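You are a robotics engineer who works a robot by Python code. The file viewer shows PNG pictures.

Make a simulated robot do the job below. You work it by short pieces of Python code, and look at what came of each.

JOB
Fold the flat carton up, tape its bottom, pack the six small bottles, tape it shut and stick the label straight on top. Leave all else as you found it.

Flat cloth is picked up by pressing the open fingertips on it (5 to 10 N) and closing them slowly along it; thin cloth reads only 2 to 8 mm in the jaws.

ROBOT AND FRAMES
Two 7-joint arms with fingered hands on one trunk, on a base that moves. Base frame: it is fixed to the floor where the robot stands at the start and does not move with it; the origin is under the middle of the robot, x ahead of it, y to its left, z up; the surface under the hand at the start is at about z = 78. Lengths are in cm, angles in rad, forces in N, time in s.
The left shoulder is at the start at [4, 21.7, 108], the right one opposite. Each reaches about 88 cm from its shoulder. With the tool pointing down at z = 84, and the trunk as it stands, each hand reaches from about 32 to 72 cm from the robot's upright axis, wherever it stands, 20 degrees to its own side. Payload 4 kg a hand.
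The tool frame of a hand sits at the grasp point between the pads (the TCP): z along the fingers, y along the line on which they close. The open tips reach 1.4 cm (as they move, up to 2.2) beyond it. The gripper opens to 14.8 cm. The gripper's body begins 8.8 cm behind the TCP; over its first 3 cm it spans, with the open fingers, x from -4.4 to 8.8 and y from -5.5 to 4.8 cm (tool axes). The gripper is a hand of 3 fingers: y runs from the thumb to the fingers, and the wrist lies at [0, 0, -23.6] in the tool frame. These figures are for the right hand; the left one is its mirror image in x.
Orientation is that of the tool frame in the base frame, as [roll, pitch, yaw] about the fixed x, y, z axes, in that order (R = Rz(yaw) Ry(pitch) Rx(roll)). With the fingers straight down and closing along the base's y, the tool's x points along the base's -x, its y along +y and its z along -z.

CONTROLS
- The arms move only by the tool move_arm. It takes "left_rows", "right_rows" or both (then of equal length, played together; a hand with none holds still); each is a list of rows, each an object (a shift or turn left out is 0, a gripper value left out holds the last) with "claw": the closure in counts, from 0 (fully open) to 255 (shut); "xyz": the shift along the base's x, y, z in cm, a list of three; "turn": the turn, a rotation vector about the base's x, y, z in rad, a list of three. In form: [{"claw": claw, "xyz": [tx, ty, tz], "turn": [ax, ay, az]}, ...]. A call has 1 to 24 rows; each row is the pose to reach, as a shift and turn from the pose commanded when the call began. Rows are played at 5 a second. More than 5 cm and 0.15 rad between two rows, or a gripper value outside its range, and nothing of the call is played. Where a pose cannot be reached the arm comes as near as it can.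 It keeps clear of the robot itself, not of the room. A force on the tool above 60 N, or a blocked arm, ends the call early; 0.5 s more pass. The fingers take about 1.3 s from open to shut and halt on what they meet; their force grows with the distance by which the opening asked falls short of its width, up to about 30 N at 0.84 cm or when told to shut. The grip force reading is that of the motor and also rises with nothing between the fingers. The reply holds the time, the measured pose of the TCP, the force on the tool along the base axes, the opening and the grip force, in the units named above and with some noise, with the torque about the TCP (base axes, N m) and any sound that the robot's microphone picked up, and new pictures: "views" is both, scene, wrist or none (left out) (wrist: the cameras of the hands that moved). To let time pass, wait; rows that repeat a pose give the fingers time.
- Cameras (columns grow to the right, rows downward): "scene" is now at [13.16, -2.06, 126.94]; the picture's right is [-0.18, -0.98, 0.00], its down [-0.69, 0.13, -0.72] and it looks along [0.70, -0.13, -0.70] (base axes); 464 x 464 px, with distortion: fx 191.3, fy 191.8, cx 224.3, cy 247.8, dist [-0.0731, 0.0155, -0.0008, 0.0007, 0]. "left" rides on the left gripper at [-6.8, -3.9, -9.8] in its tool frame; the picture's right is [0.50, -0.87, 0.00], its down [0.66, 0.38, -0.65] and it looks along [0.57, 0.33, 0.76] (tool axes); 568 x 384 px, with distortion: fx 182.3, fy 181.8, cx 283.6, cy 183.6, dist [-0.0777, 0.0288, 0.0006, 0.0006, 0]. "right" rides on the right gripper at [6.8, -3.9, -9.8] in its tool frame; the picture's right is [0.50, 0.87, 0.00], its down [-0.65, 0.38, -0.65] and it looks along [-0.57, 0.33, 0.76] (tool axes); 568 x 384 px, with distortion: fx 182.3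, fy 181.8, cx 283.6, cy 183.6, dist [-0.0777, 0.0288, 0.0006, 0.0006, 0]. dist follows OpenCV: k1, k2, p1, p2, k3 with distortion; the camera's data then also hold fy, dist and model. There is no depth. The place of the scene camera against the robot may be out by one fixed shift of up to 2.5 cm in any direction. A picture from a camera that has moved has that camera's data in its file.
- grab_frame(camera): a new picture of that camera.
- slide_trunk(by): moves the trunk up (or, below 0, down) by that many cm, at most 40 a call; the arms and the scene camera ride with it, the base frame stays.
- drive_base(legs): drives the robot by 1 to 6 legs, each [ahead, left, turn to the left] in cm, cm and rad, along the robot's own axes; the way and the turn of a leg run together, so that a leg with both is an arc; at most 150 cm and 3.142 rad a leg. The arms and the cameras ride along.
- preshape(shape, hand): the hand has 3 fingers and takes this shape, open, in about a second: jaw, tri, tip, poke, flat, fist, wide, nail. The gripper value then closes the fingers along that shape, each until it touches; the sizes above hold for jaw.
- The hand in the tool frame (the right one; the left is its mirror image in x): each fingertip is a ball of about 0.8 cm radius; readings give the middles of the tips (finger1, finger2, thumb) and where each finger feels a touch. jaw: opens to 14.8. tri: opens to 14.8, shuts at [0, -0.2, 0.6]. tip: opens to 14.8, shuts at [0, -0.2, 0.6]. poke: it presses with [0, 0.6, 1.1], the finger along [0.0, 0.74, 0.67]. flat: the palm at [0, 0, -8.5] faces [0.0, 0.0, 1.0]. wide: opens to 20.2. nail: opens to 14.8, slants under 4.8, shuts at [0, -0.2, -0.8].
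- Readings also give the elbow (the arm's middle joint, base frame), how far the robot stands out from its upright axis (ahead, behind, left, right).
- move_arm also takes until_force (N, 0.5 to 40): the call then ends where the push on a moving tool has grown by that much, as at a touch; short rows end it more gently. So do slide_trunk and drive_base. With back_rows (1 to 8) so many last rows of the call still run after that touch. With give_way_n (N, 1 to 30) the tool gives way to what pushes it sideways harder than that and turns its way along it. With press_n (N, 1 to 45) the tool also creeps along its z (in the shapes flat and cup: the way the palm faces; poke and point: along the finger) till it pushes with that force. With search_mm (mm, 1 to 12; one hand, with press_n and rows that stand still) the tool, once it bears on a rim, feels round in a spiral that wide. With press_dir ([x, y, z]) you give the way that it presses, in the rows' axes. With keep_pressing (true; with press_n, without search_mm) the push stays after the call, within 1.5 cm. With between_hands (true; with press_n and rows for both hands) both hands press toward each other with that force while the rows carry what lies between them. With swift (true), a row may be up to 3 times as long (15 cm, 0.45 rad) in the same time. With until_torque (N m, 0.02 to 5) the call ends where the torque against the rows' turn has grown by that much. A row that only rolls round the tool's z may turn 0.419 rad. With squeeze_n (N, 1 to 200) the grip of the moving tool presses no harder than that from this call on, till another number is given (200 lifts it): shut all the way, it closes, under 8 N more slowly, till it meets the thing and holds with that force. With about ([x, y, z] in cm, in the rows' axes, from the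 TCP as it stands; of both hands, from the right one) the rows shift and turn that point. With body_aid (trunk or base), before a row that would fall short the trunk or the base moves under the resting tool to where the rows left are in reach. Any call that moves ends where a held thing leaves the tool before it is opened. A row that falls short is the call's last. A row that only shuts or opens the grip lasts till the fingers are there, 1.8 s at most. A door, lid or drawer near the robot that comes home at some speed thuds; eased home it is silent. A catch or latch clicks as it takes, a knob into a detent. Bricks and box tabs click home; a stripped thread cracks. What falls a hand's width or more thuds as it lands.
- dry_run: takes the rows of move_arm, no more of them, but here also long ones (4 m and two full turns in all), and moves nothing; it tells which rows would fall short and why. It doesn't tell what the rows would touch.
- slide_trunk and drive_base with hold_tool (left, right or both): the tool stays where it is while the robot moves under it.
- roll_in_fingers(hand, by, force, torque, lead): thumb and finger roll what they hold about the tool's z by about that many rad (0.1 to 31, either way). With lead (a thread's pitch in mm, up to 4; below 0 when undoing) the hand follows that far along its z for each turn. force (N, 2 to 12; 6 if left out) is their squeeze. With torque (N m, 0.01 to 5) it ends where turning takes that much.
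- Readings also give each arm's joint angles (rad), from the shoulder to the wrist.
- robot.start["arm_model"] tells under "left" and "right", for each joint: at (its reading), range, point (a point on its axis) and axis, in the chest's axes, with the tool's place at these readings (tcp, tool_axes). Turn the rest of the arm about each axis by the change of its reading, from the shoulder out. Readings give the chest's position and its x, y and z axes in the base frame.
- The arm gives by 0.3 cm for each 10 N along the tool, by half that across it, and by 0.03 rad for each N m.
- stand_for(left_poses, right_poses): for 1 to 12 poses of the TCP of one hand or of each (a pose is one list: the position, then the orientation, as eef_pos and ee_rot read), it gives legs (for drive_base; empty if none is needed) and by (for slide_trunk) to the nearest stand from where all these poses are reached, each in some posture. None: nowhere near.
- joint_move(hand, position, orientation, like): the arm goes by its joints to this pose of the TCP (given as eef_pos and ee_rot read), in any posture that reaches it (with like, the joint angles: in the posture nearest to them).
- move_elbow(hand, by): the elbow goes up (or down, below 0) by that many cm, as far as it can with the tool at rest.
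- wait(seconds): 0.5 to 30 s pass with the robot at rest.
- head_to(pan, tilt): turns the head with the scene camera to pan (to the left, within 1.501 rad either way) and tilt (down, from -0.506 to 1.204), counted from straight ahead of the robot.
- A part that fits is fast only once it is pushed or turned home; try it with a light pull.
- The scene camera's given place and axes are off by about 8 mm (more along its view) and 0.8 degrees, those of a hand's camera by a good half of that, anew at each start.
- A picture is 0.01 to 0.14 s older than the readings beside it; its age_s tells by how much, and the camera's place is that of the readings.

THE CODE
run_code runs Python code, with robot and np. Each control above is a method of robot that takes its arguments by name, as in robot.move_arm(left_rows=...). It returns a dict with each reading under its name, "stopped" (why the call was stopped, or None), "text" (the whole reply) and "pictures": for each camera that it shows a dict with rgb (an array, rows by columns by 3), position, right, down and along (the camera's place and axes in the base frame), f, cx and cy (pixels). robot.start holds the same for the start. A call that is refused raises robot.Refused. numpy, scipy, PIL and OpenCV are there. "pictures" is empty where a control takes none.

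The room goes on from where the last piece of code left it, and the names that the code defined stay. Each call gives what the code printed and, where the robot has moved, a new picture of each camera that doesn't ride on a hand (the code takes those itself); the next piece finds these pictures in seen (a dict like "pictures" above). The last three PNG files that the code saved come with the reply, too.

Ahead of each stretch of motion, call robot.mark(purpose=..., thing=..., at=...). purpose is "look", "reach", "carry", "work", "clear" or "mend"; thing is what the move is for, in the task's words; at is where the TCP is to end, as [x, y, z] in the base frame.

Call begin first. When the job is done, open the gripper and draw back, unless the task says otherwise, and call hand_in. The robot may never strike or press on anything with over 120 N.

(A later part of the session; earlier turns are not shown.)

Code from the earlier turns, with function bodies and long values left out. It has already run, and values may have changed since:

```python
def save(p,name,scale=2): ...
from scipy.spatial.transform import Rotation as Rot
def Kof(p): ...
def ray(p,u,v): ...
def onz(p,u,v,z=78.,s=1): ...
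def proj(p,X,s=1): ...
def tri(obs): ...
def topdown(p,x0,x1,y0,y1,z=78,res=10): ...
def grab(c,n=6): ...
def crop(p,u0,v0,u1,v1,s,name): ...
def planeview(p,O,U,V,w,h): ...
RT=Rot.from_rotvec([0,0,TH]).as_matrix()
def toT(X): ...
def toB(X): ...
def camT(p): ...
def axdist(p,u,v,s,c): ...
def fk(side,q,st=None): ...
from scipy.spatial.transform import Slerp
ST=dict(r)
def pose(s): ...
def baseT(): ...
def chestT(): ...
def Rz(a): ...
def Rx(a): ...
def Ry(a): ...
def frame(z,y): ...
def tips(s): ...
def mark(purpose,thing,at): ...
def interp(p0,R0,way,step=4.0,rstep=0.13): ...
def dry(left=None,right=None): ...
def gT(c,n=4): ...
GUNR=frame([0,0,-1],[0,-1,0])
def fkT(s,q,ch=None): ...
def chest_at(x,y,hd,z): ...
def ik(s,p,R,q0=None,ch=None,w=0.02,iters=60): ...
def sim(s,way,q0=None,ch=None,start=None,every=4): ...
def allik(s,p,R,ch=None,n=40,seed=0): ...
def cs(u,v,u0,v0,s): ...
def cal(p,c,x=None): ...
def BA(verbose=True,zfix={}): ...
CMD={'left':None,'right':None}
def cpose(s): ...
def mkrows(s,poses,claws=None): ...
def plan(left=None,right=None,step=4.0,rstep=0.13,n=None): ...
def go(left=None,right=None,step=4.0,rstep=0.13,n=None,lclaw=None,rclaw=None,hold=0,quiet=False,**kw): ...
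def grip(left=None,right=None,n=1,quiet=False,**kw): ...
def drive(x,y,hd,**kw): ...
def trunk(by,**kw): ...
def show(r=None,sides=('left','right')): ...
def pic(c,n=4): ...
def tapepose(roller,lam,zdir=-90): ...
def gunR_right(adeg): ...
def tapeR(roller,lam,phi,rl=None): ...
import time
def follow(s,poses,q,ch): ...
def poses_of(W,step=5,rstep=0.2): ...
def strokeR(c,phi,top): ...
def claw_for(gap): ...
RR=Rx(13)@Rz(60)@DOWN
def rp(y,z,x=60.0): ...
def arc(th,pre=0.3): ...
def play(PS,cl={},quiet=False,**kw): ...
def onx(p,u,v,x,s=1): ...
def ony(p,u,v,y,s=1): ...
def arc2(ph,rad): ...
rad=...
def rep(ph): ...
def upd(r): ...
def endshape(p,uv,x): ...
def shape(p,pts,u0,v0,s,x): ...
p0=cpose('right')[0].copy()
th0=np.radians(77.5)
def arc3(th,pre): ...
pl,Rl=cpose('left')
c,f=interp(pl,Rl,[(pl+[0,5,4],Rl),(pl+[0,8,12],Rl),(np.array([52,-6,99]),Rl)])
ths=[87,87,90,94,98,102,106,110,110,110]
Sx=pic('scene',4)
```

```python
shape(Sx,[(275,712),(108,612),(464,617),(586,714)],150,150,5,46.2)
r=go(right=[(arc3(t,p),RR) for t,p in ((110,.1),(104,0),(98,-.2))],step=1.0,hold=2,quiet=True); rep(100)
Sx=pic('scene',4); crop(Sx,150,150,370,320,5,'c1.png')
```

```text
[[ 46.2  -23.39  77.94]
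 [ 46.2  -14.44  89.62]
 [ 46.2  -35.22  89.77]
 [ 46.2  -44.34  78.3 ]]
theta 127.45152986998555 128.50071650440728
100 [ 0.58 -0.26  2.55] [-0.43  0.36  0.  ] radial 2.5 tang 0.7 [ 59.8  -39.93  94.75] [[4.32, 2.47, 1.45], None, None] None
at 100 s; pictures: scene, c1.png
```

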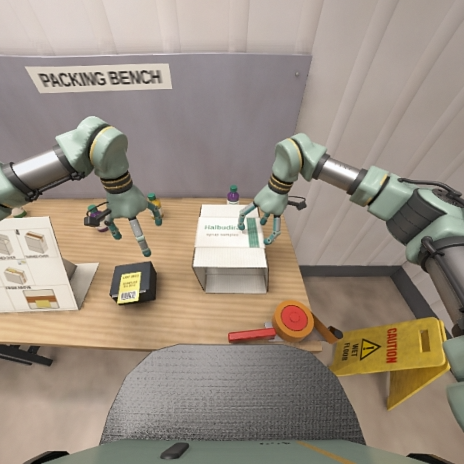

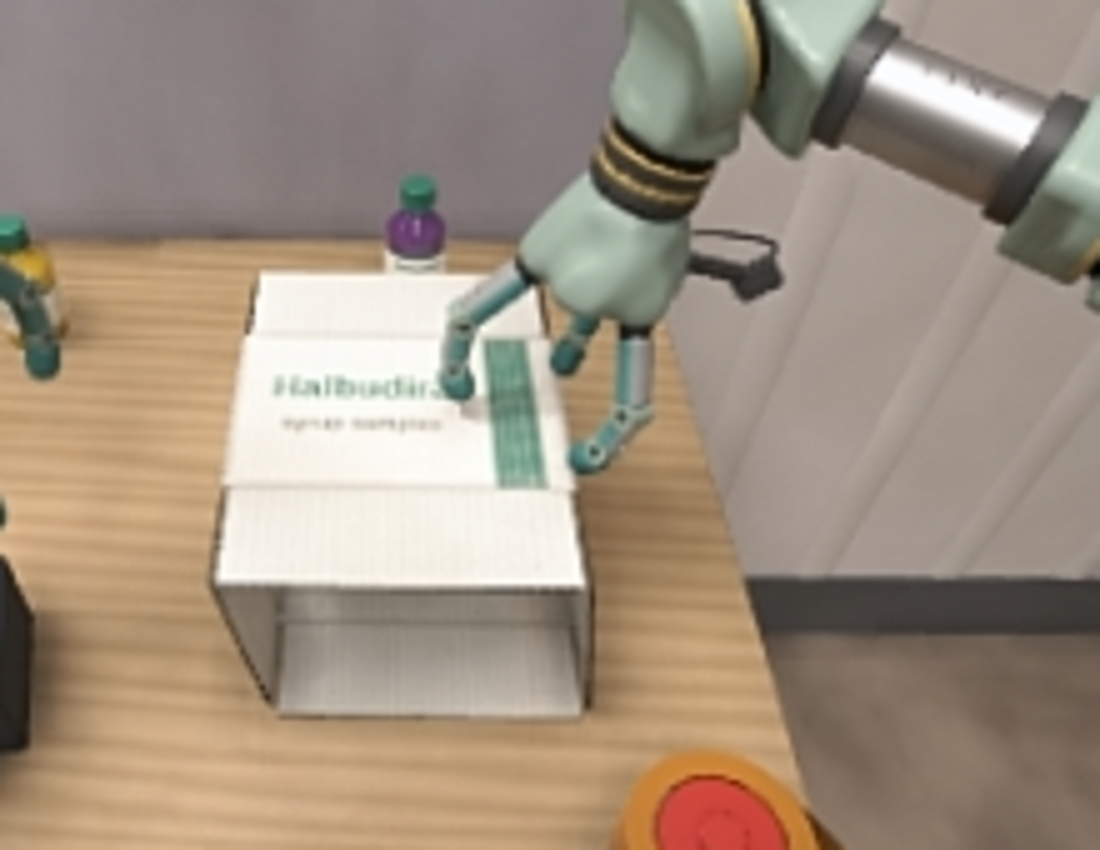

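```python
r=go(right=[(arc3(t,p),RR) for t,p in ((93,-.4),(88,-.8),(86,-1.8))],step=0.9,hold=3,quiet=True); rep(90)
Sx=pic('scene',4); crop(Sx,150,150,370,320,5,'c1.png')
```

```text
90 [-0.34  0.01 -0.05] [ 0.25  0.14 -0.25] radial -0.1 tang -0.0 [ 60.02 -43.13  96.3 ] None None
at 103 s; pictures: scene, c1.png
```

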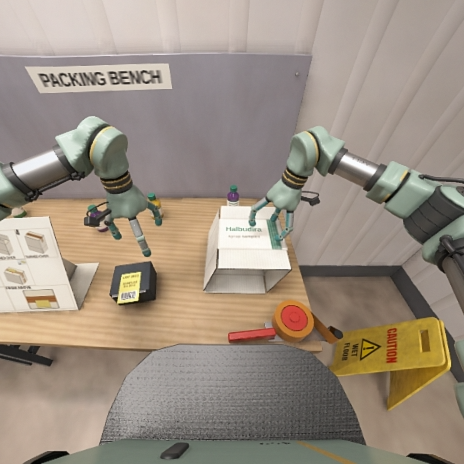

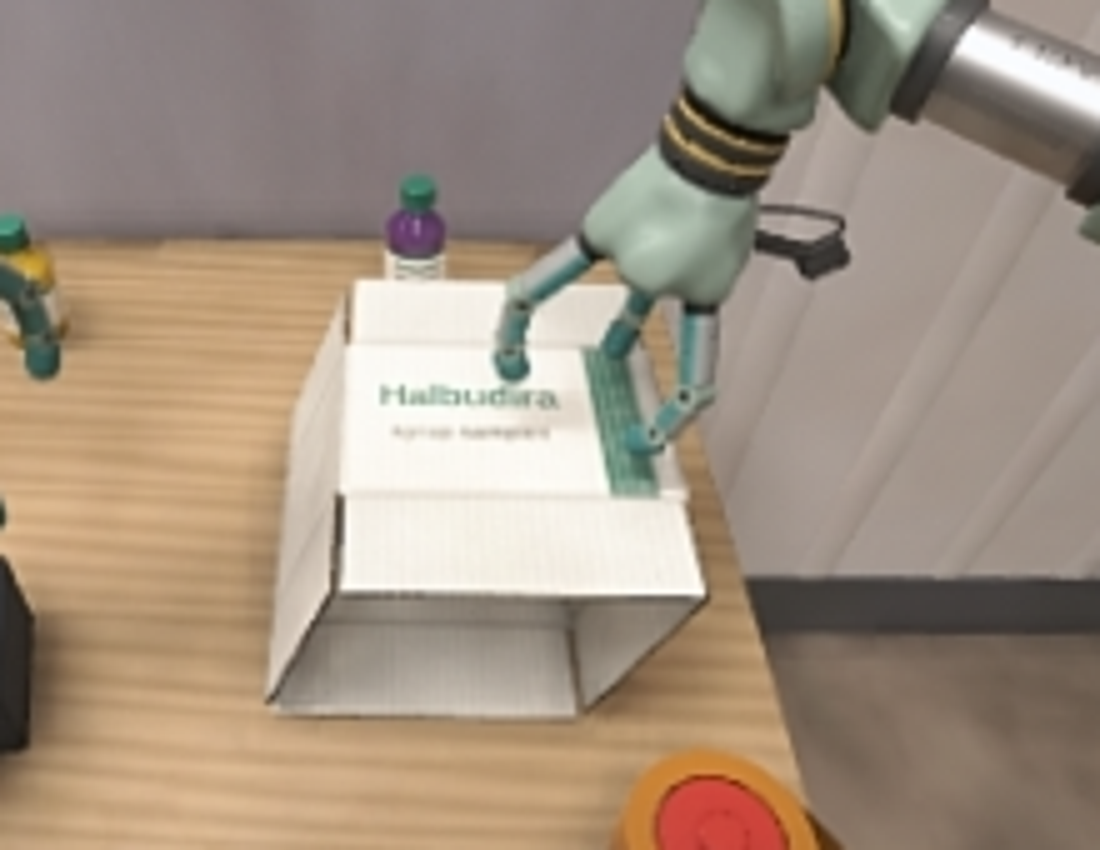

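```python
shape(Sx,[(270,712),(340,593),(707,597),(580,715)],150,150,5,46.2)
mark('work','flat carton',[60,-23,87])
p=cpose('right')[0]
r=go(right=[(p+[0,-1.5,-1.2],RR),(p+[0,-1.5,-3.0],RR)],step=0.5,until_force=3.0); print(tips('right'))
p0=pose('right')[0].copy(); th0=np.radians(70.5)
ths=list(range(74,125,5))
r=play({'right':[(arc3(t,0.3),RR) for t in ths]+[(arc3(124,0.3),RR)]*2},quiet=True); rep(124)
Sx=pic('scene',4); crop(Sx,150,150,370,320,5,'c1.png')
```

```text
[[ 46.2  -23.09  77.93]
 [ 46.2  -28.12  91.98]
 [ 46.2  -48.82  92.06]
 [ 46.2  -43.99  78.15]]
theta 70.27437897591327 70.84281526411475
STOPPED: stopped in row 8 (right hand): the force on the tool changed by as much as was asked; the commanded pose now lies on the row's line, as far along as the tool got
  > stopped in row 8 (right hand): the force on the tool changed by as much as was asked; the commanded pose now lies on the row's line, as far along as the tool got
right p [ 59.9  -44.56  94.47] z [-0.    0.23 -0.97] y [-0.87  0.49  0.12] F [0.13 0.59 0.  ] M [-0.   -0.02  0.03] gap 8.0 grip 0.1
    q [ 1.52  0.55 -1.45  1.39 -2.04  1.78  0.82] elbow [ 38.66 -68.59 115.61]
[[ 55.71 -46.87  93.34]
 [ 59.82 -39.82  94.94]
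 [ 64.06 -46.75  93.34]]
124 [ 0.05 -0.31  1.24] [ 0.13 -0.15 -0.27] radial 0.9 tang 0.9 [ 59.74 -31.54  92.55] [[4.49, 2.08, 1.42], None, None] None
at 107 s; pictures: scene, c1.png
```

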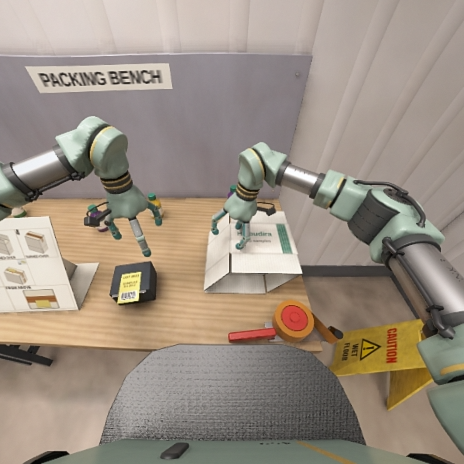

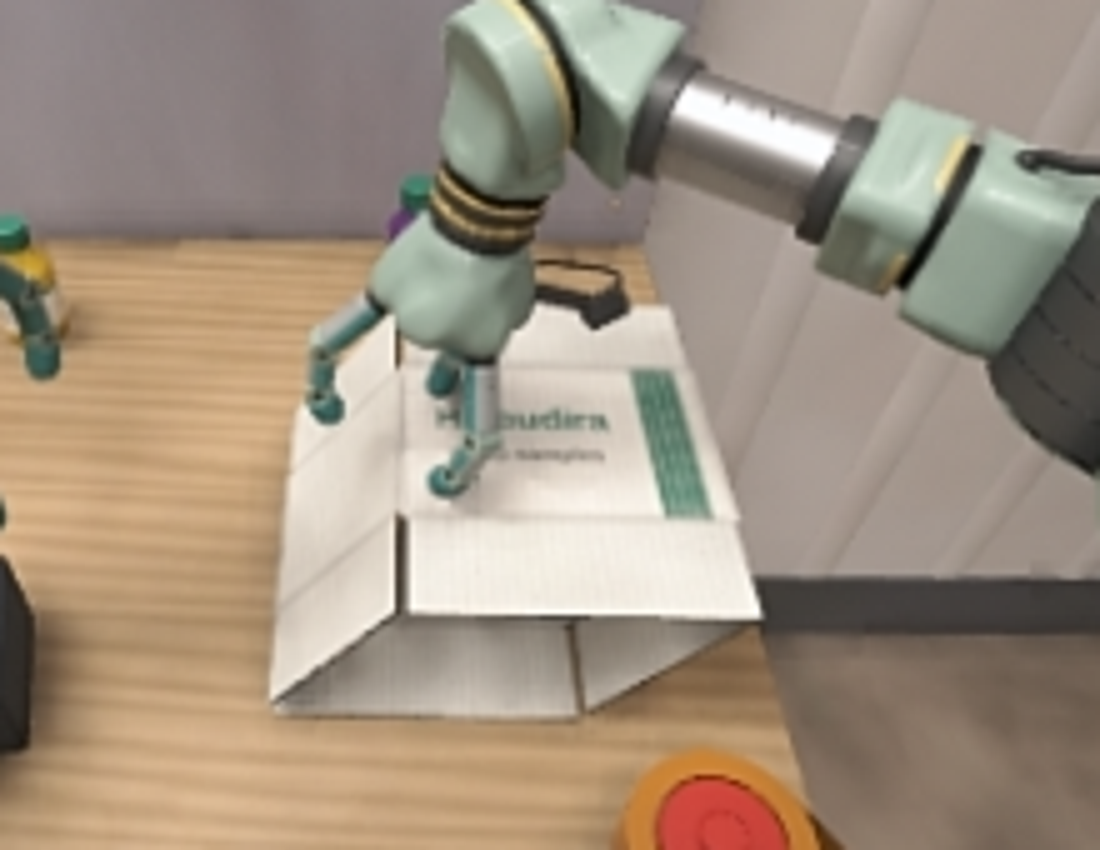

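```python
mark('mend','flat carton',[60,-47,96])
p=cpose('right')[0]
r=go(right=[(p+[0,-3,2.0],RR),(p+[0,-7,3.8],RR),(np.array([60,-47.5,96.5]),RR)],step=2.5,hold=2)
Sx=pic('scene',4); crop(Sx,150,150,370,320,5,'c1.png'); Rq=pic('right',3); save(Rq,'r.png',2)
```

```text
> left_mean force: [0.18, 0.06, -0.08]
  > right_mean force: [0.19, -0.12, -0.12]
right p [ 59.94 -47.49  96.52] z [ 0.01  0.23 -0.97] y [-0.87  0.49  0.11] F [-0.31 -0.03 -0.2 ] M [-0.02  0.    0.04] gap 7.97 grip 0.0
    q [ 1.57  0.61 -1.47  1.4  -2.    1.8   0.76] elbow [ 37.76 -70.61 117.25]
at 109 s; pictures: scene, c1.png, r.png
```

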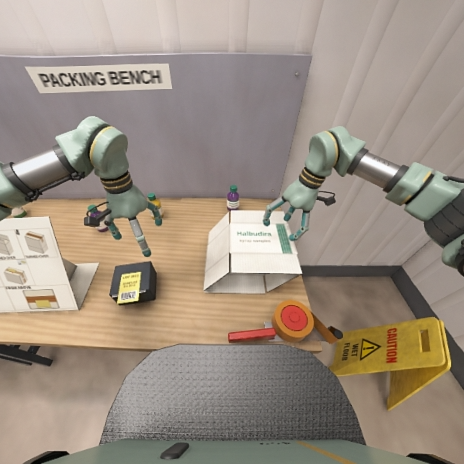

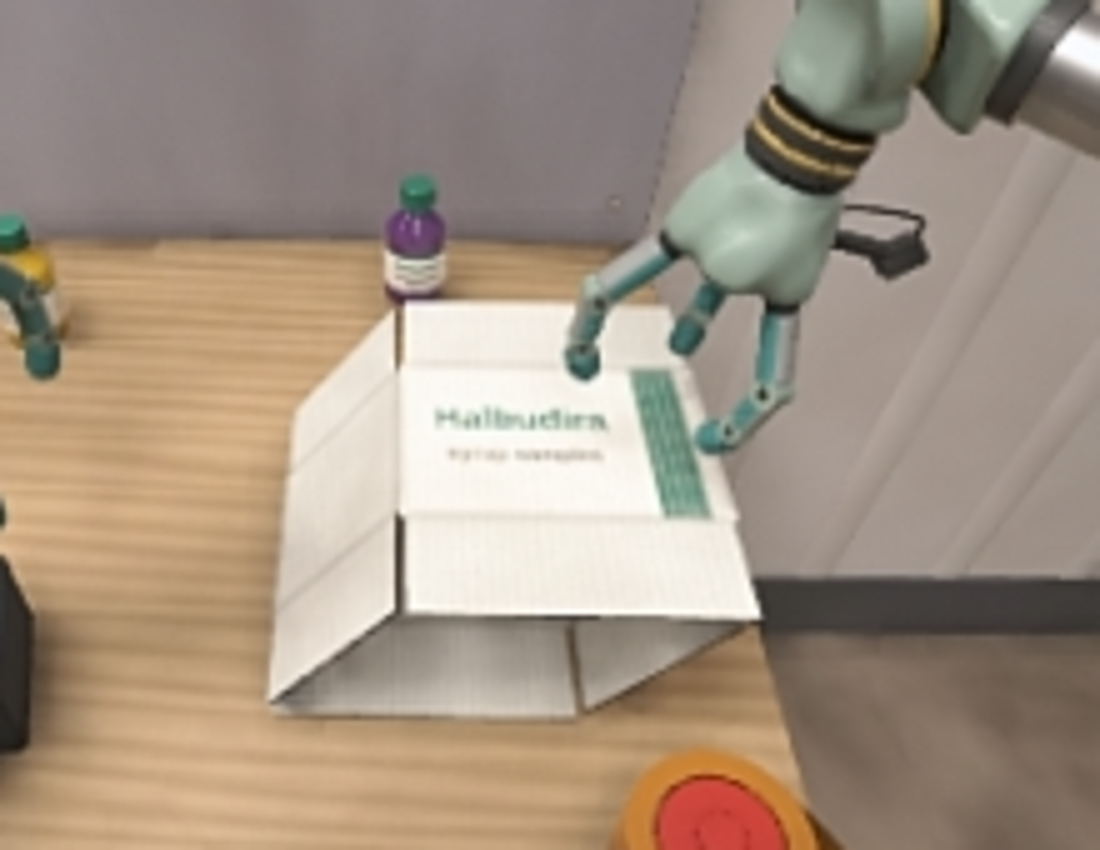

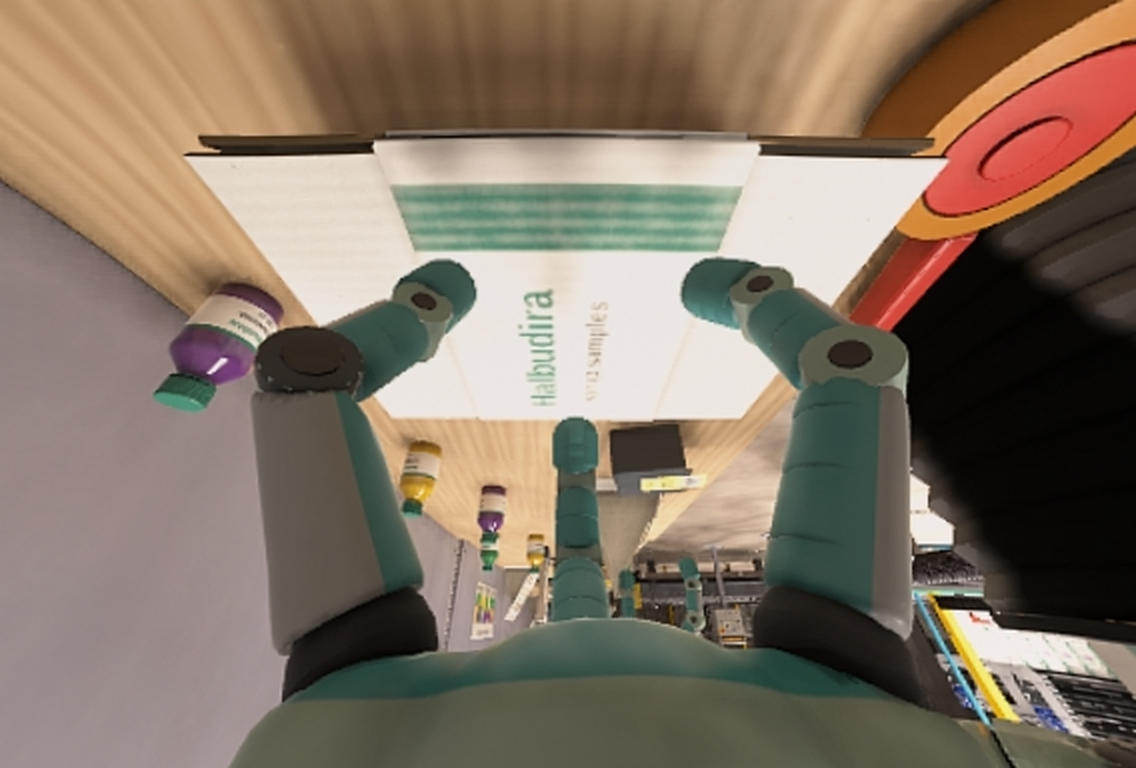

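```python
shape(Sx,[(270,712),(403,613),(761,618),(580,715)],150,150,5,46.2)
mark('mend','flat carton',arc2(47,15.05))
r=go(left=[([58,-12,88],GUNR),([59.9,-17.5,82],GUNR),([59.9,-18.55,79.55],GUNR)],right=[(rp(-55.8,93),RR),(rp(-55.4,89.2),RR)],step=3,hold=1)
mark('work','flat carton',arc2(84,15))
r=play({'right':[(arc2(t,15.0),RR) for t in (46,48,51,55,59,63,67,71,75,79,82,82,82)]},quiet=True); rep(82)
Sx=pic('scene',4); crop(Sx,150,150,370,320,5,'c1.png'); Rq=pic('right',3); save(Rq,'r.png',2)
```

```text
[[ 46.2  -23.09  77.93]
 [ 46.2  -31.72  90.08]
 [ 46.2  -52.59  90.  ]
 [ 46.2  -43.99  78.15]]
theta 54.622157176424224 54.04986730013503
  > left_touch: [[-5.72, 3.86, 0.89], [6.08, 3.9, 1.06], -]
  > right_touch: [-, [-4.06, 2.65, 1.5], -]
left p [ 59.84 -18.89  79.62] z [ 0.  0. -1.] y [-0. -1. -0.] F [-0.03  1.75  2.1 ] M [-0.06  0.05  0.01] gap 11.55 grip 0.0
    q [ 1.28  0.34 -1.48  1.23 -2.38  1.77  1.9 ] elbow [ 39.35   0.42 106.81]
right p [ 59.96 -53.18  90.5 ] z [ 0.01  0.23 -0.97] y [-0.87  0.49  0.11] F [ 0.13 -0.34  1.3 ] M [0.01 0.02 0.02] gap 7.96 grip 0.0
    q [ 1.46  0.7  -1.48  1.38 -2.    1.7   0.68] elbow [ 35.62 -74.04 114.11]
82 [ 0.28 -2.41  0.03] [-0.19  2.09 -0.08] radial 0.4 tang 2.4 [ 59.98 -43.81  94.3 ] [[3.61, 2.65, 0.72], None, [-0.63, -4.49, 0.83]] [[-6.18, 4.49, -1.52], None, None]
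at 116 s; pictures: scene, c1.png, r.png
```

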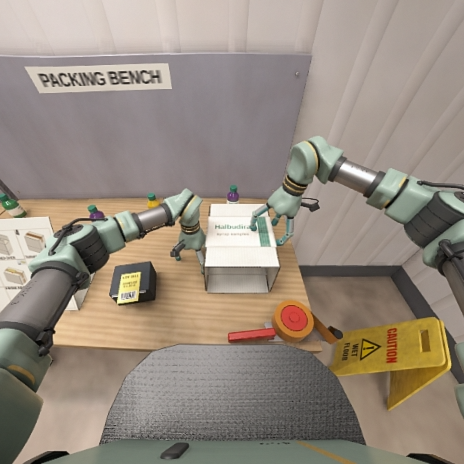

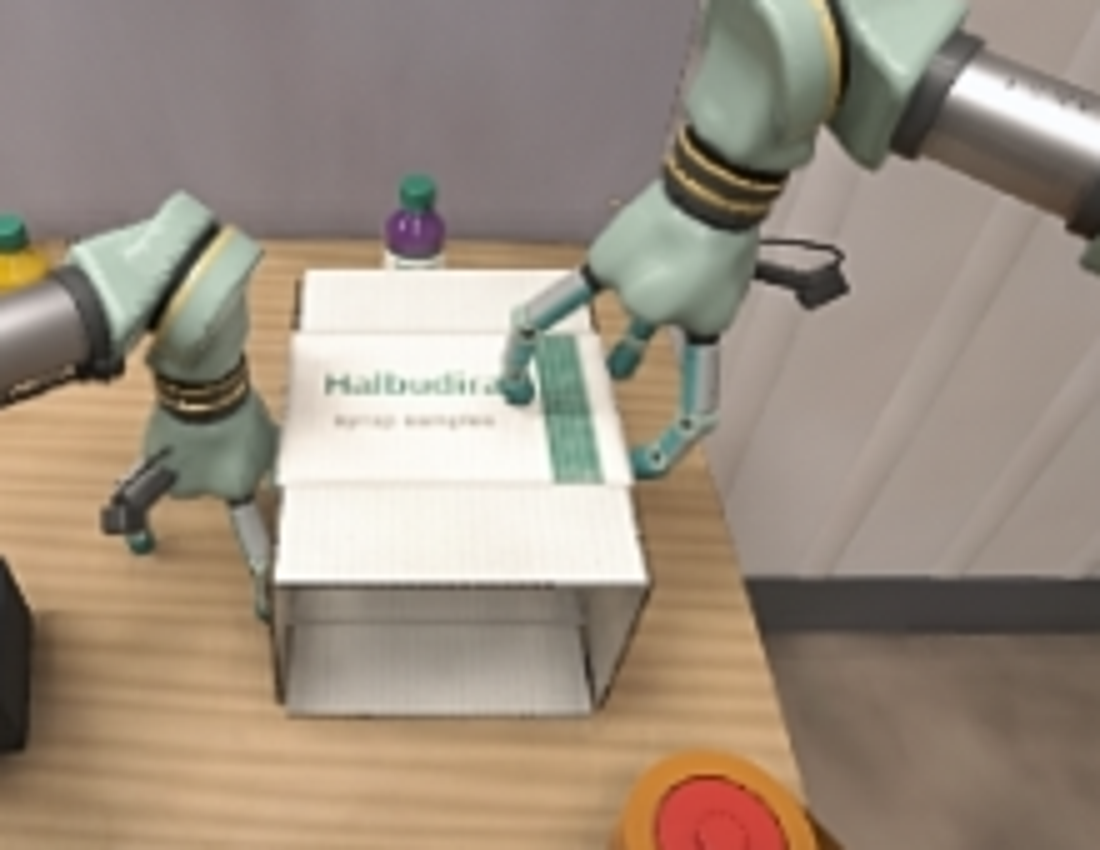

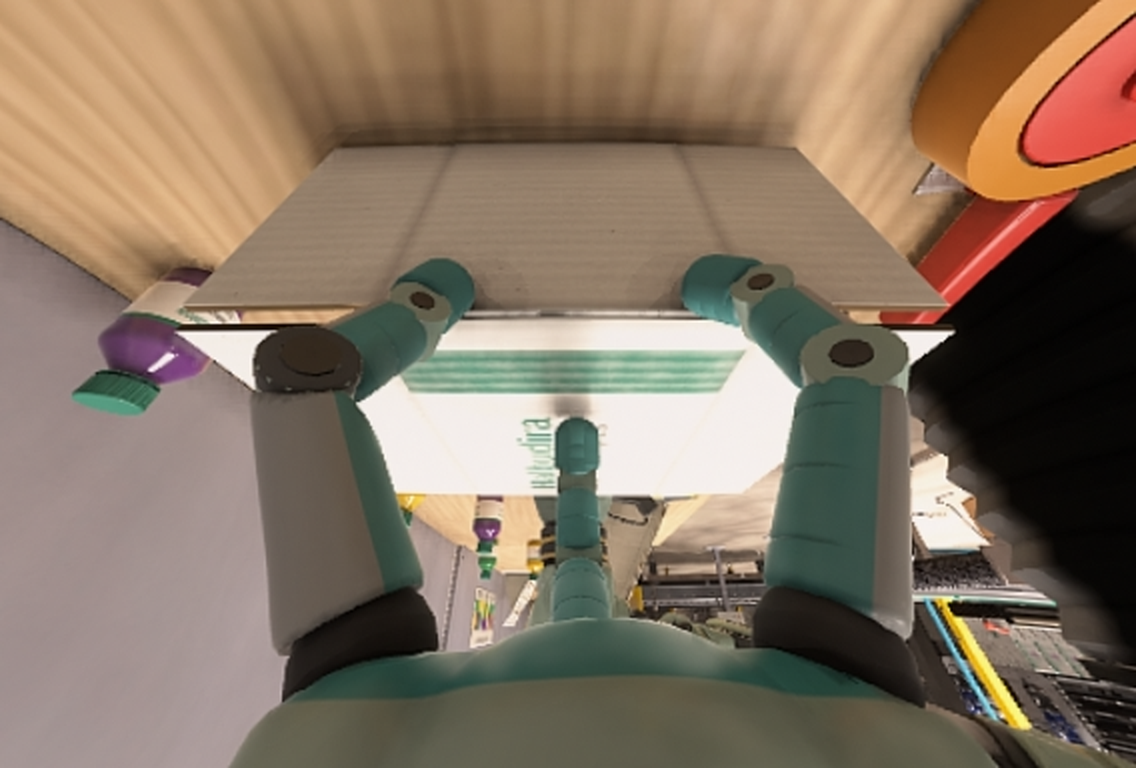

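```python
cy=-45.05
def arc4(th,r_=13.4):
    t=np.radians(th); return rp(cy-r_*np.cos(t)-0.95*np.sin(t),78.2+r_*np.sin(t)-0.95*np.cos(t))
print(cpose('right')[0],arc4(90))
mark('work','flat carton',arc4(155))
r=go(right=[(arc4(90),RR)],step=0.6,hold=2,quiet=True); rep(90)
pl,Rl=cpose('left')
c,f=interp(pl,Rl,[(pl+[0,5,4],Rl),(pl+[0,8,12],Rl),(np.array([52,-4,100]),Rl)])
ths=[90,90,93,97,101,106,111,116,121,126,130,130,130]
r=play({'right':[(arc4(t),RR) for t in ths],'left':[f(min(1,(i+1)/8)) for i in range(len(ths))]},quiet=True); rep(130)
Sx=pic('scene',4); crop(Sx,150,150,370,320,5,'c0.png')
```

```text
[ 59.96 -43.69  94.32] [ 59.96 -43.8   92.76]
90 [-0.13 -3.62 10.83] [ 0.4   3.04 -0.8 ] radial 10.8 tang 3.6 [ 59.79 -43.79  93.41] [[3.61, 2.97, 0.84], [-4.18, 2.72, 1.47], [-0.61, -4.4, 0.65]] None
130 [ 0.68 -1.21  2.03] [ 0.15 -0.2   0.26] radial 0.8 tang 2.2 [ 59.93 -34.79  90.23] [[4.05, 2.95, 1.58], None, None] None
at 121 s; pictures: scene, c0.png
```

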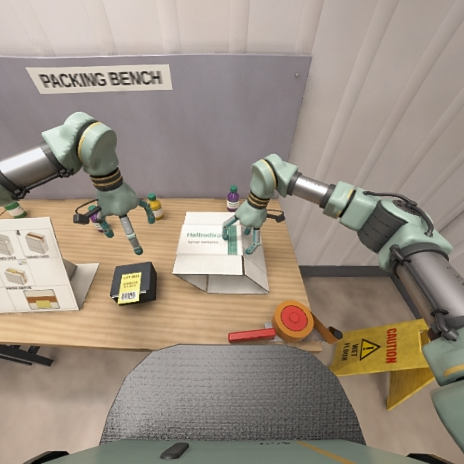

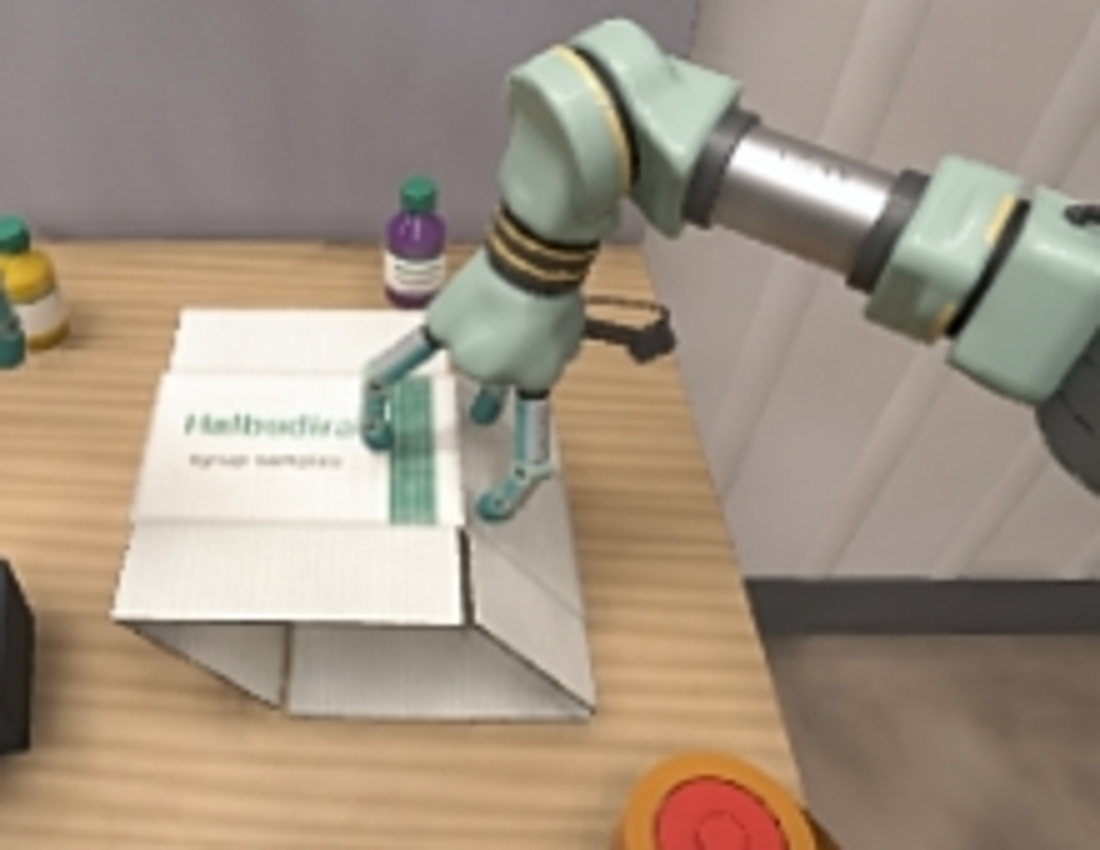

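```python
ok=True; th=130
for t2 in (144,158):
    r=play({'right':[(arc4(t),RR) for t in (th+5,th+10,t2,t2,t2)]},quiet=True); F=rep(t2); th=t2
    if np.linalg.norm(F)>7: break
Sx=pic('scene',4); crop(Sx,150,150,370,320,5,'c0.png')
mark('clear','flat carton',arc4(95,13.9))
way=[(arc4(t,13.4+0.7*np.clip((135-t)/30,0,1)),RR) for t in range(th-6,97,-6)]
r=go(right=way,step=1.6,hold=2,quiet=True)
if r['stopped']: print(pose('right')[0])
else: rep(98)
Sx=pic('scene',4); crop(Sx,150,150,370,320,5,'c1.png')
```

```text
right off target by [ 0.02 -0.29  1.19]
144 [-0.44 -8.7  22.83] [-0.16 -0.24 -0.07] radial 6.4 tang 23.6 [ 59.98 -32.86  89.2 ] [[4.12, 2.89, 1.5], [-4.23, 2.49, 1.48], [-0.53, -5.32, 1.4]] None
98 [-0.02 -0.21  1.56] [-0.    0.09  0.08] radial 1.5 tang 0.4 [ 60.01 -40.87  93.31] [None, [-4.06, 2.64, 1.47], None] None
at 125 s; pictures: scene, c0.png, c1.png
```

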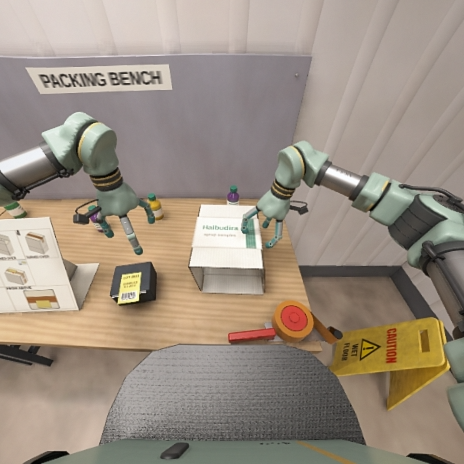

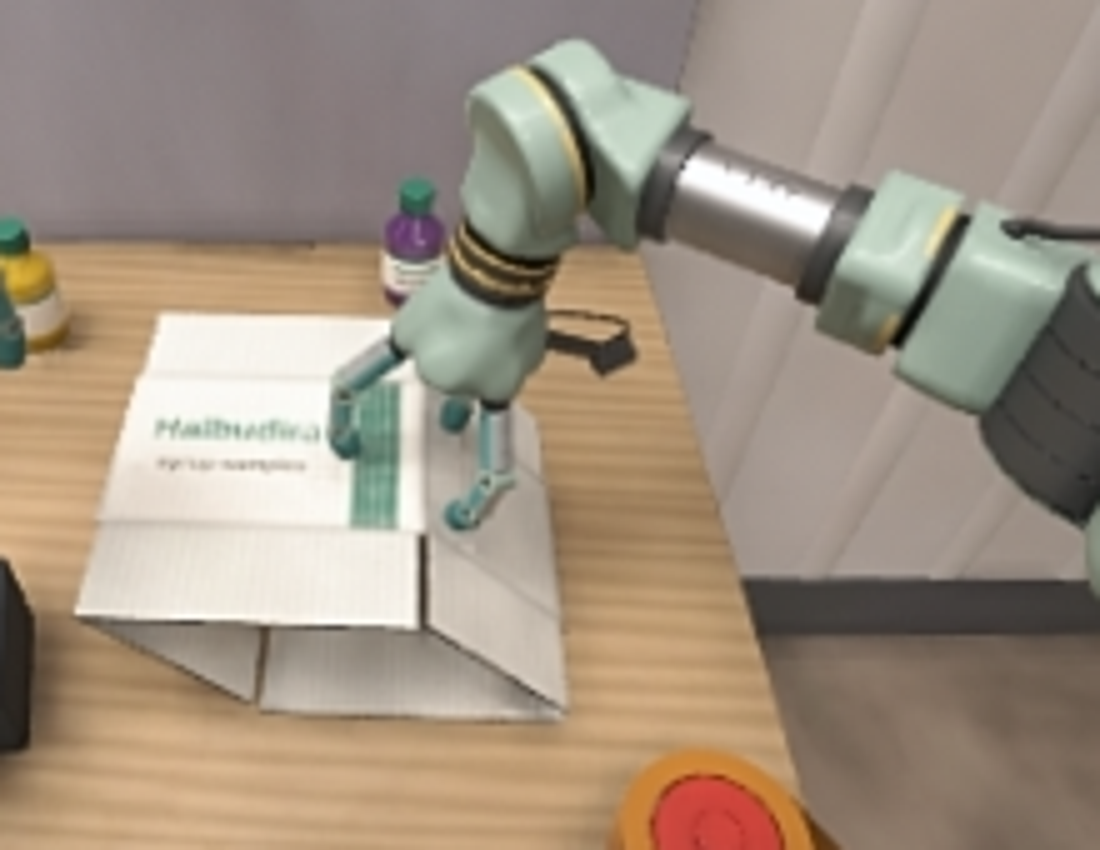

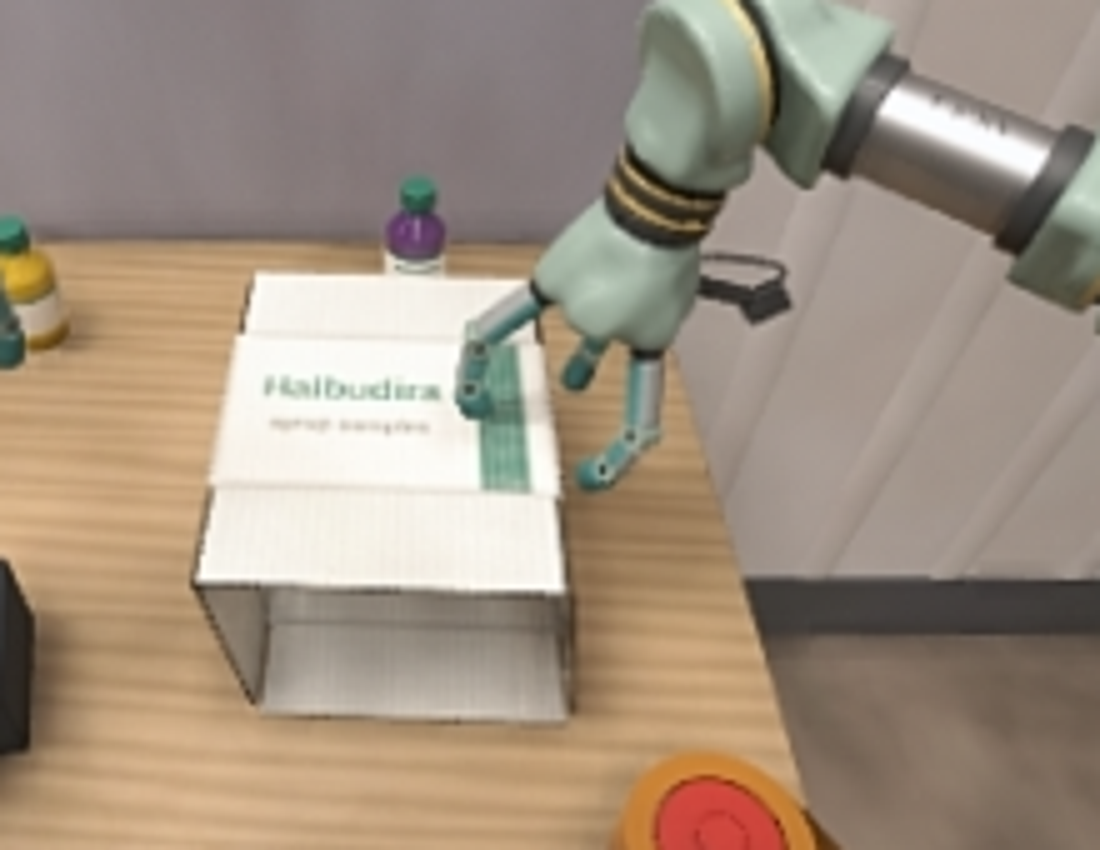

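```python
p=cpose('right')[0]
r=go(right=[(p+[0,-1.5,0.5],RR),(p+[0,-3.2,0.8],RR),(p+[0,-4.5,1.6],RR),(p+[0,-7,4.5],RR)],step=0.9,hold=2)
Sx=pic('scene',4); crop(Sx,150,150,370,320,5,'c1.png')
```

```text
> left_mean force: [0.05, 0.06, 0.0]
  > right_mean force: [-0.12, 0.05, 0.03]
right p [ 59.86 -47.93  98.07] z [ 0.01  0.22 -0.97] y [-0.87  0.49  0.11] F [ 0.6  -0.54 -0.4 ] M [0.02 0.01 0.  ] gap 7.97 grip 0.0
    q [ 1.58  0.61 -1.46  1.4  -2.01  1.83  0.75] elbow [ 37.88 -70.98 118.09]
at 128 s; pictures: scene, c1.png
```

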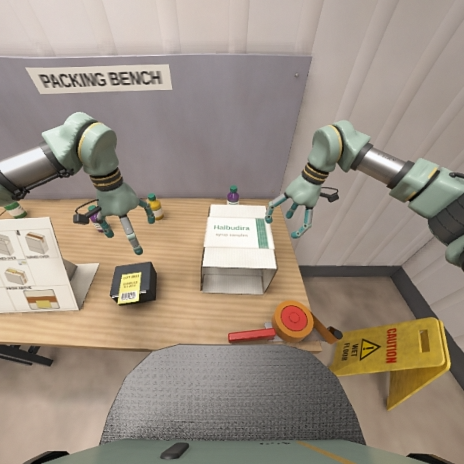

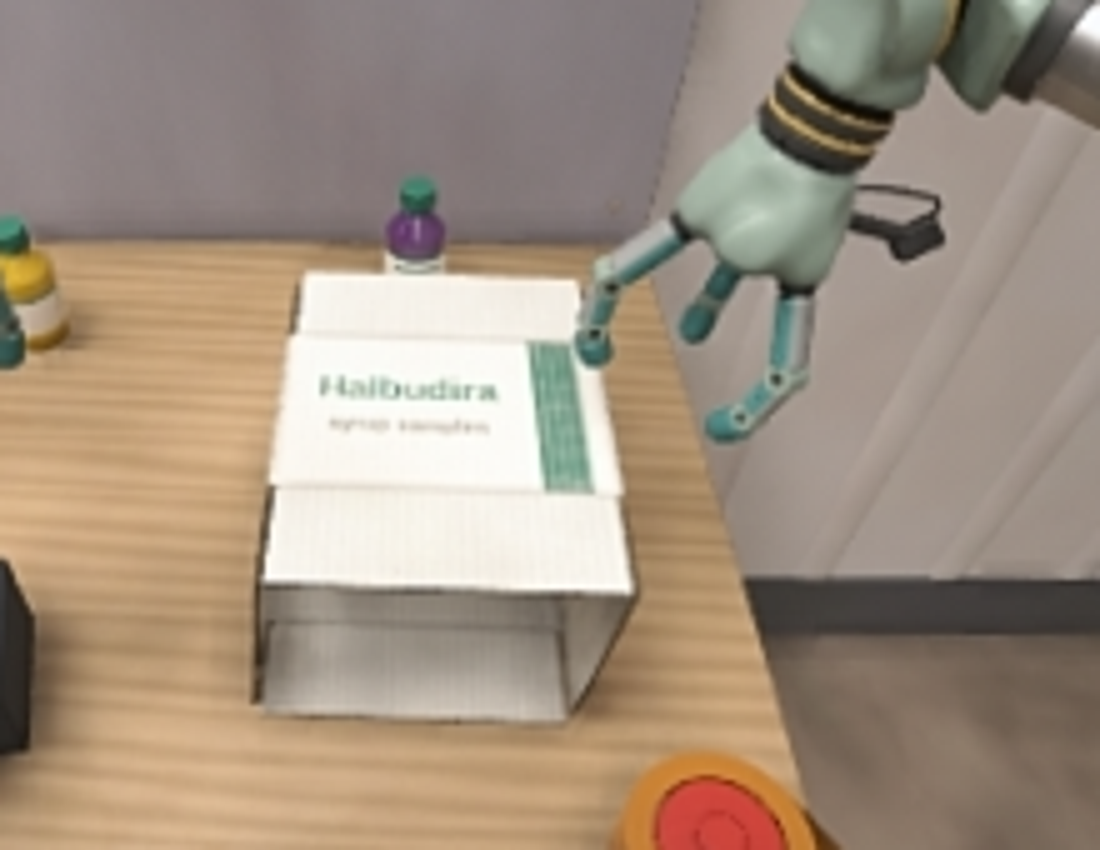

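```python
pts=[(262,712),(262,584),(635,594),(567,722)]
shape(Sx,pts,150,150,5,46.0)
for u,v in [(262,584),(635,594),(271,485),(623,494),(290,334),(600,342),(303,271),(578,280)]:
    print(onz(Sx,*cs(u,v,150,150,5)[:2],92.65))
qnow=np.array(ST['right_joint angles'])
def pinchpath(roll,c=(52,-30),phi=40,yaw=-2,yb=-34.6):
    Rp=Rz(yaw)@Rx(roll)@frame([1,0,0],[0,0,-1])
    Re=Rz(phi-yaw)@Rz(yaw)@Ry(90)@Rz(-yaw)@Rp
    e=Rz(phi)@np.array([1,0,0]); pe=np.array([c[0],c[1],98.2])+7.25*e
    Rm=Slerp([0,1],Rot.from_matrix([Rp,Re]))(0.45).as_matrix()
    return [(np.array([41,yb,92.6]),Rp),(np.array([53.6,yb,92.6]),Rp),(np.array([53.6,yb,97]),Rp),(np.array([54,-30,104.5]),Rm),(pe+[0,0,2],Re),(pe,Re)]
for bx in (-5,):
  for zt in (117,124):
    ch=chest_at(bx,-31.4,0.8,zt)
    st=(pose('right')[0]+[bx-1.4,0,zt-117.1],RR)
    for roll in range(0,360,60):
        W=[st]+pinchpath(roll); f=follow('right',poses_of(W,3,0.12),qnow,ch)
        print(bx,zt,roll,None if f is None else (round(f[0],2),f[2].min(0),f[2].max(0),f[1][:,2].min()))
```

```text
[[ 46.   -22.6   78.51]
 [ 46.   -23.84  93.22]
 [ 46.   -44.59  92.79]
 [ 46.   -43.19  77.75]]
theta 85.15615563224075 84.706769358166
[ 46.41 -23.76  92.65]
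[ 46.1  -44.63  92.65]
[ 53.8  -23.63  92.65]
[ 53.5  -45.1   92.65]
[ 68.09 -23.74  92.65]
[ 67.74 -45.72  92.65]
[ 75.57 -24.18  92.65]
[ 74.96 -45.09  92.65]
-5 117 0 None
-5 117 60 None
-5 117 120 None
-5 117 180 None
-5 117 240 None
-5 117 300 None
-5 124 0 None
-5 124 60 None
-5 124 120 None
-5 124 180 None
-5 124 240 None
-5 124 300 None
at 128 s; pictures: none, as the robot has not moved
```

```python
for bx,zt in ((-5,117),(-5,124)):
    ch=chest_at(bx,-31.4,0.8,zt)
    for roll in range(0,360,60):
        PS=poses_of(pinchpath(roll),3,0.12); out=[]
        for q,e,m in allik('right',*PS[0],ch,14):
            if e[2]<92: continue
            f=follow('right',PS,q,ch)
            if f: out.append(f)
        if out:
            f=max(out,key=lambda a:a[0]); print(bx,zt,roll,round(f[0],2),f[2][0],f[2][-1],f[1][0],f[1][-1])
```

```text
-5 117 0 0.08 [ 0.84  0.3  -1.79  2.17  0.22 -2.6  -0.59] [ 1.63 -0.32 -1.42  0.25  2.14 -2.04 -2.57] [ 25.53 -60.51  92.87] [ 32.59 -38.24 119.62]
-5 124 0 0.06 [ 0.83  0.28 -1.94  1.97  0.19 -2.55 -0.39] [ 1.54 -0.35 -1.71  0.19  2.27 -1.84 -2.71] [ 24.96 -59.89  99.08] [ 32.23 -37.29 122.78]
-5 124 60 0.05 [ 0.69  0.32 -1.76  1.97 -0.11 -2.29  0.35] [ 1.51 -0.35 -1.35  0.19  1.94 -1.89 -1.64] [ 21.49 -61.17  96.28] [ 32.23 -37.3  122.78]
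-5 124 120 0.05 [ 0.55  0.33 -1.6   1.97 -0.33 -2.07  1.18] [ 1.48 -0.36 -1.06  0.19  1.66 -1.94 -0.58] [ 17.91 -61.68  93.89] [ 32.23 -37.3  122.78]
-5 124 180 0.04 [ 0.44  0.33 -1.46  1.97 -0.48 -1.89  2.07] [ 1.47 -0.37 -0.84  0.19  1.44 -1.96  0.46] [ 14.77 -61.58  92.12] [ 32.23 -37.3  122.78]
at 128 s; pictures: none, as the robot has not moved
```

```python
t0=time.time()
def strokeR(c,phi,top,l0=-40,l1=50):
    d=Rz(phi)@np.array([0,1,0]); c=np.array([c[0],c[1],0.])
    return poses_of([tapeR(c-d*12+[0,0,top-4],l0,phi),tapeR(c-d*11+[0,0,top+1],0,phi),tapeR(c+d*10+[0,0,top+1],15,phi),tapeR(c+d*12+[0,0,top-4],l1,phi)],7,0.3)
seeds=[[0.92,0.99,-1.58,1.32,-0.89,-0.87,-0.05],[1.2,0.9,-1.9,1.3,-0.5,-0.9,-0.3],[0.6,0.8,-1.0,1.5,-0.3,-0.6,-0.9]]
for phi in (10,25,40):
  for zt in (122,131):
    row=[]
    for cy_ in (-20,-10,0,10):
      for cx_ in (56,62,67):
        PS=strokeR((cx_,cy_),phi,98.5); ch=chest_at(0,0,0,zt); best=-1
        for sd in seeds:
            q,ep,er,pts=ik('right',*PS[0],sd,ch)
            if ep>0.2 or q[5]>0: continue
            f=follow('right',PS,q,ch)
            if f and f[1][:,2].min()>92: best=max(best,f[0])
        wmin=min(np.linalg.norm((p-23.6*R[:,2])[:2]) for p,R in PS)
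        row.append('%5.2f/%2d'%(best,wmin))
    print(phi,zt,' '.join(row))
print(time.time()-t0)
```

```text
10 122  0.10/28  0.31/34  0.49/39  0.16/29  0.37/35  0.45/40  0.18/31  0.18/37  0.16/42 -1.00/32 -1.00/38 -1.00/43
10 131  0.26/28  0.45/34  0.60/39  0.32/29  0.45/35  0.40/40  0.18/31  0.16/37  0.11/42 -1.00/32 -1.00/38 -1.00/43
25 122 -1.00/27 -1.00/33 -1.00/37  0.13/25  0.32/31 -1.00/36  0.27/26  0.35/32  0.24/37  0.07/30  0.08/36  0.08/40
25 131  0.19/27 -1.00/33 -1.00/37  0.29/25  0.45/31 -1.00/36  0.35/26  0.30/32  0.24/37  0.09/30  0.08/36  0.07/40
40 122 -1.00/30 -1.00/35 -1.00/39 -1.00/25 -1.00/31 -1.00/36 -1.00/23 -1.00/29 -1.00/34  0.21/26 -1.00/31 -1.00/36
40 131 -1.00/30 -1.00/35 -1.00/39 -1.00/25 -1.00/31 -1.00/36 -1.00/23 -1.00/29 -1.00/34  0.16/26 -1.00/31 -1.00/36
3.517904281616211
at 128 s; pictures: none, as the robot has not moved
```

```python
mark('reach','carton',[41,-34.6,100])
r=drive(-5,-22,0); r=trunk(8); show(r)
ch=chestT()
def jpath(s,q0,q1,n=8):
    for i in range(n+1):
        q=np.array(q0)+(np.array(q1)-np.array(q0))*i/n; p,R,pts,_=fkT(s,q); print('  tcp',p,'z',R[:,2],'wrist',pts[5],'elb',pts[3])
SOL={}
for roll in (0,60,120,180):
    W=pinchpath(roll,phi=25); W=[(W[0][0]+[-1,0,6],W[0][1])]+W
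    PS=poses_of(W,3,0.12); out=[]
    for q,e,m in allik('right',*PS[0],ch,24):
        if e[2]<92 or q[5]>0: continue
        f=follow('right',PS,q,ch)
        if f: out.append(f)
    if out:
        f=max(out,key=lambda a:a[0]); SOL[roll]=(W,f); print(roll,round(f[0],2),f[2][0],f[2][-1],f[1][0],f[1][-1],f[1][:,2].min())
```

```text
base [ -4.93 -21.44] -0.31512678732195304 None
chest [ -4.08 -21.72 125.2 ] None
left p [ 45.86   4.4  107.95] z [ 0.  0. -1.] y [-0.01 -1.   -0.  ] F [-0.68  0.15 -0.1 ] M [-0.   -0.02  0.  ] gap 11.42 grip 0.1
    q [ 1.66  0.82 -1.48  1.74 -2.22  2.11  1.76] elbow [ 26.34  24.48 127.67]
right p [ 53.31 -39.15 105.88] z [ 0.01  0.23 -0.97] y [-0.86  0.5   0.11] F [0.43 0.11 0.3 ] M [ 0.01  0.01 -0.01] gap 7.97 grip 0.0
    q [ 1.59  0.61 -1.47  1.4  -2.    1.83  0.75] elbow [ 30.82 -61.82 125.92]
0 0.23 [ 0.92  0.54 -2.    2.29  0.17 -2.59 -0.38] [ 1.66  0.05 -2.01  0.82  2.42 -1.58 -2.41] [ 24.56 -59.86 104.43] [ 35.96 -42.32 127.44] 103.29104734178422
60 0.23 [ 0.77  0.59 -1.81  2.29 -0.09 -2.32  0.36] [ 1.53  0.08 -1.63  0.81  2.15 -1.81 -1.23] [ 21.04 -61.15 101.72] [ 36.   -43.28 123.68] 100.70798658013027
120 0.23 [ 0.62  0.6  -1.63  2.29 -0.27 -2.11  1.18] [ 1.43  0.07 -1.34  0.81  1.98 -2.   -0.1 ] [ 17.64 -61.68  99.36] [ 35.76 -43.02 120.8 ] 98.54570699806021
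180 0.23 [ 0.5   0.6  -1.49  2.29 -0.38 -1.96  2.09] [ 1.36  0.05 -1.13  0.82  1.86 -2.13  0.99] [ 14.9  -61.65  97.61] [ 35.45 -42.35 118.87] 96.97129705728037
at 132 s; pictures: scene
```

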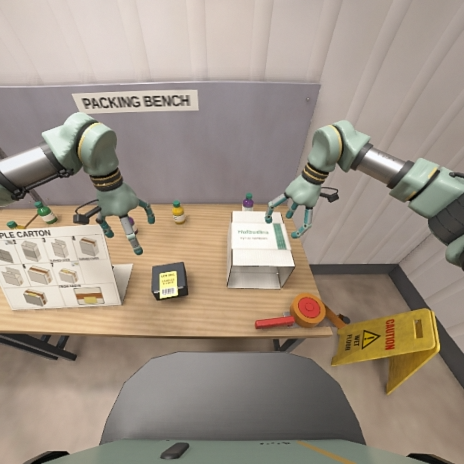

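```python
W,f=SOL[0]
def jmove(s,p,R,like=None):
    a=dict(hand=s,position=[float(x) for x in toB(p)],orientation=[float(x) for x in Rot.from_matrix(RT@R).as_euler('xyz')])
    if like is not None: a['like']=[float(x) for x in like]
    r=upd(robot.joint_move(**a)); CMD[s]=(np.array(p,float),R); show(r,[s]); return r
pp=np.array([42,-35,102.]); q1,ep,er,_=ik('right',pp,W[0][1],f[2][0]); print(q1,ep)
jpath('right',ST['right_joint angles'],q1)
```

```text
[ 1.01  0.56 -1.96  2.35  0.24 -2.56 -0.43] 0.0015652826316155182
  tcp [ 52.95 -39.2  106.31] z [ 0.01  0.22 -0.97] wrist [ 52.61 -44.49 129.27] elb [ 30.97 -61.88 126.13]
  tcp [ 53.22 -29.71 103.57] z [ 0.12  0.51 -0.85] wrist [ 50.5  -41.64 123.71] elb [ 31.05 -61.69 123.64]
  tcp [ 51.56 -20.83 104.24] z [ 0.17  0.78 -0.6 ] wrist [ 47.51 -39.18 118.45] elb [ 30.93 -61.51 121.14]
  tcp [ 50.15 -15.49 107.08] z [ 0.27  0.92 -0.28] wrist [ 43.71 -37.17 113.68] elb [ 30.6  -61.34 118.66]
  tcp [ 50.27 -14.8  109.35] z [ 0.47  0.88 -0.01] wrist [ 39.24 -35.62 109.58] elb [ 30.07 -61.17 116.2 ]
  tcp [ 51.   -18.16 108.87] z [0.71 0.7  0.11] wrist [ 34.28 -34.56 106.28] elb [ 29.35 -61.01 113.79]
  tcp [ 50.26 -23.98 105.9 ] z [0.9  0.42 0.08] wrist [ 29.01 -33.97 103.9 ] elb [ 28.43 -60.86 111.44]
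  tcp [ 46.95 -30.3  102.81] z [0.99 0.15 0.01] wrist [ 23.66 -33.85 102.47] elb [ 27.32 -60.72 109.18]
  tcp [ 42. -35. 102.] z [ 1.   -0.03 -0.  ] wrist [ 18.45 -34.17 102.  ] elb [ 26.03 -60.59 107.  ]
at 132 s; pictures: none, as the robot has not moved
```

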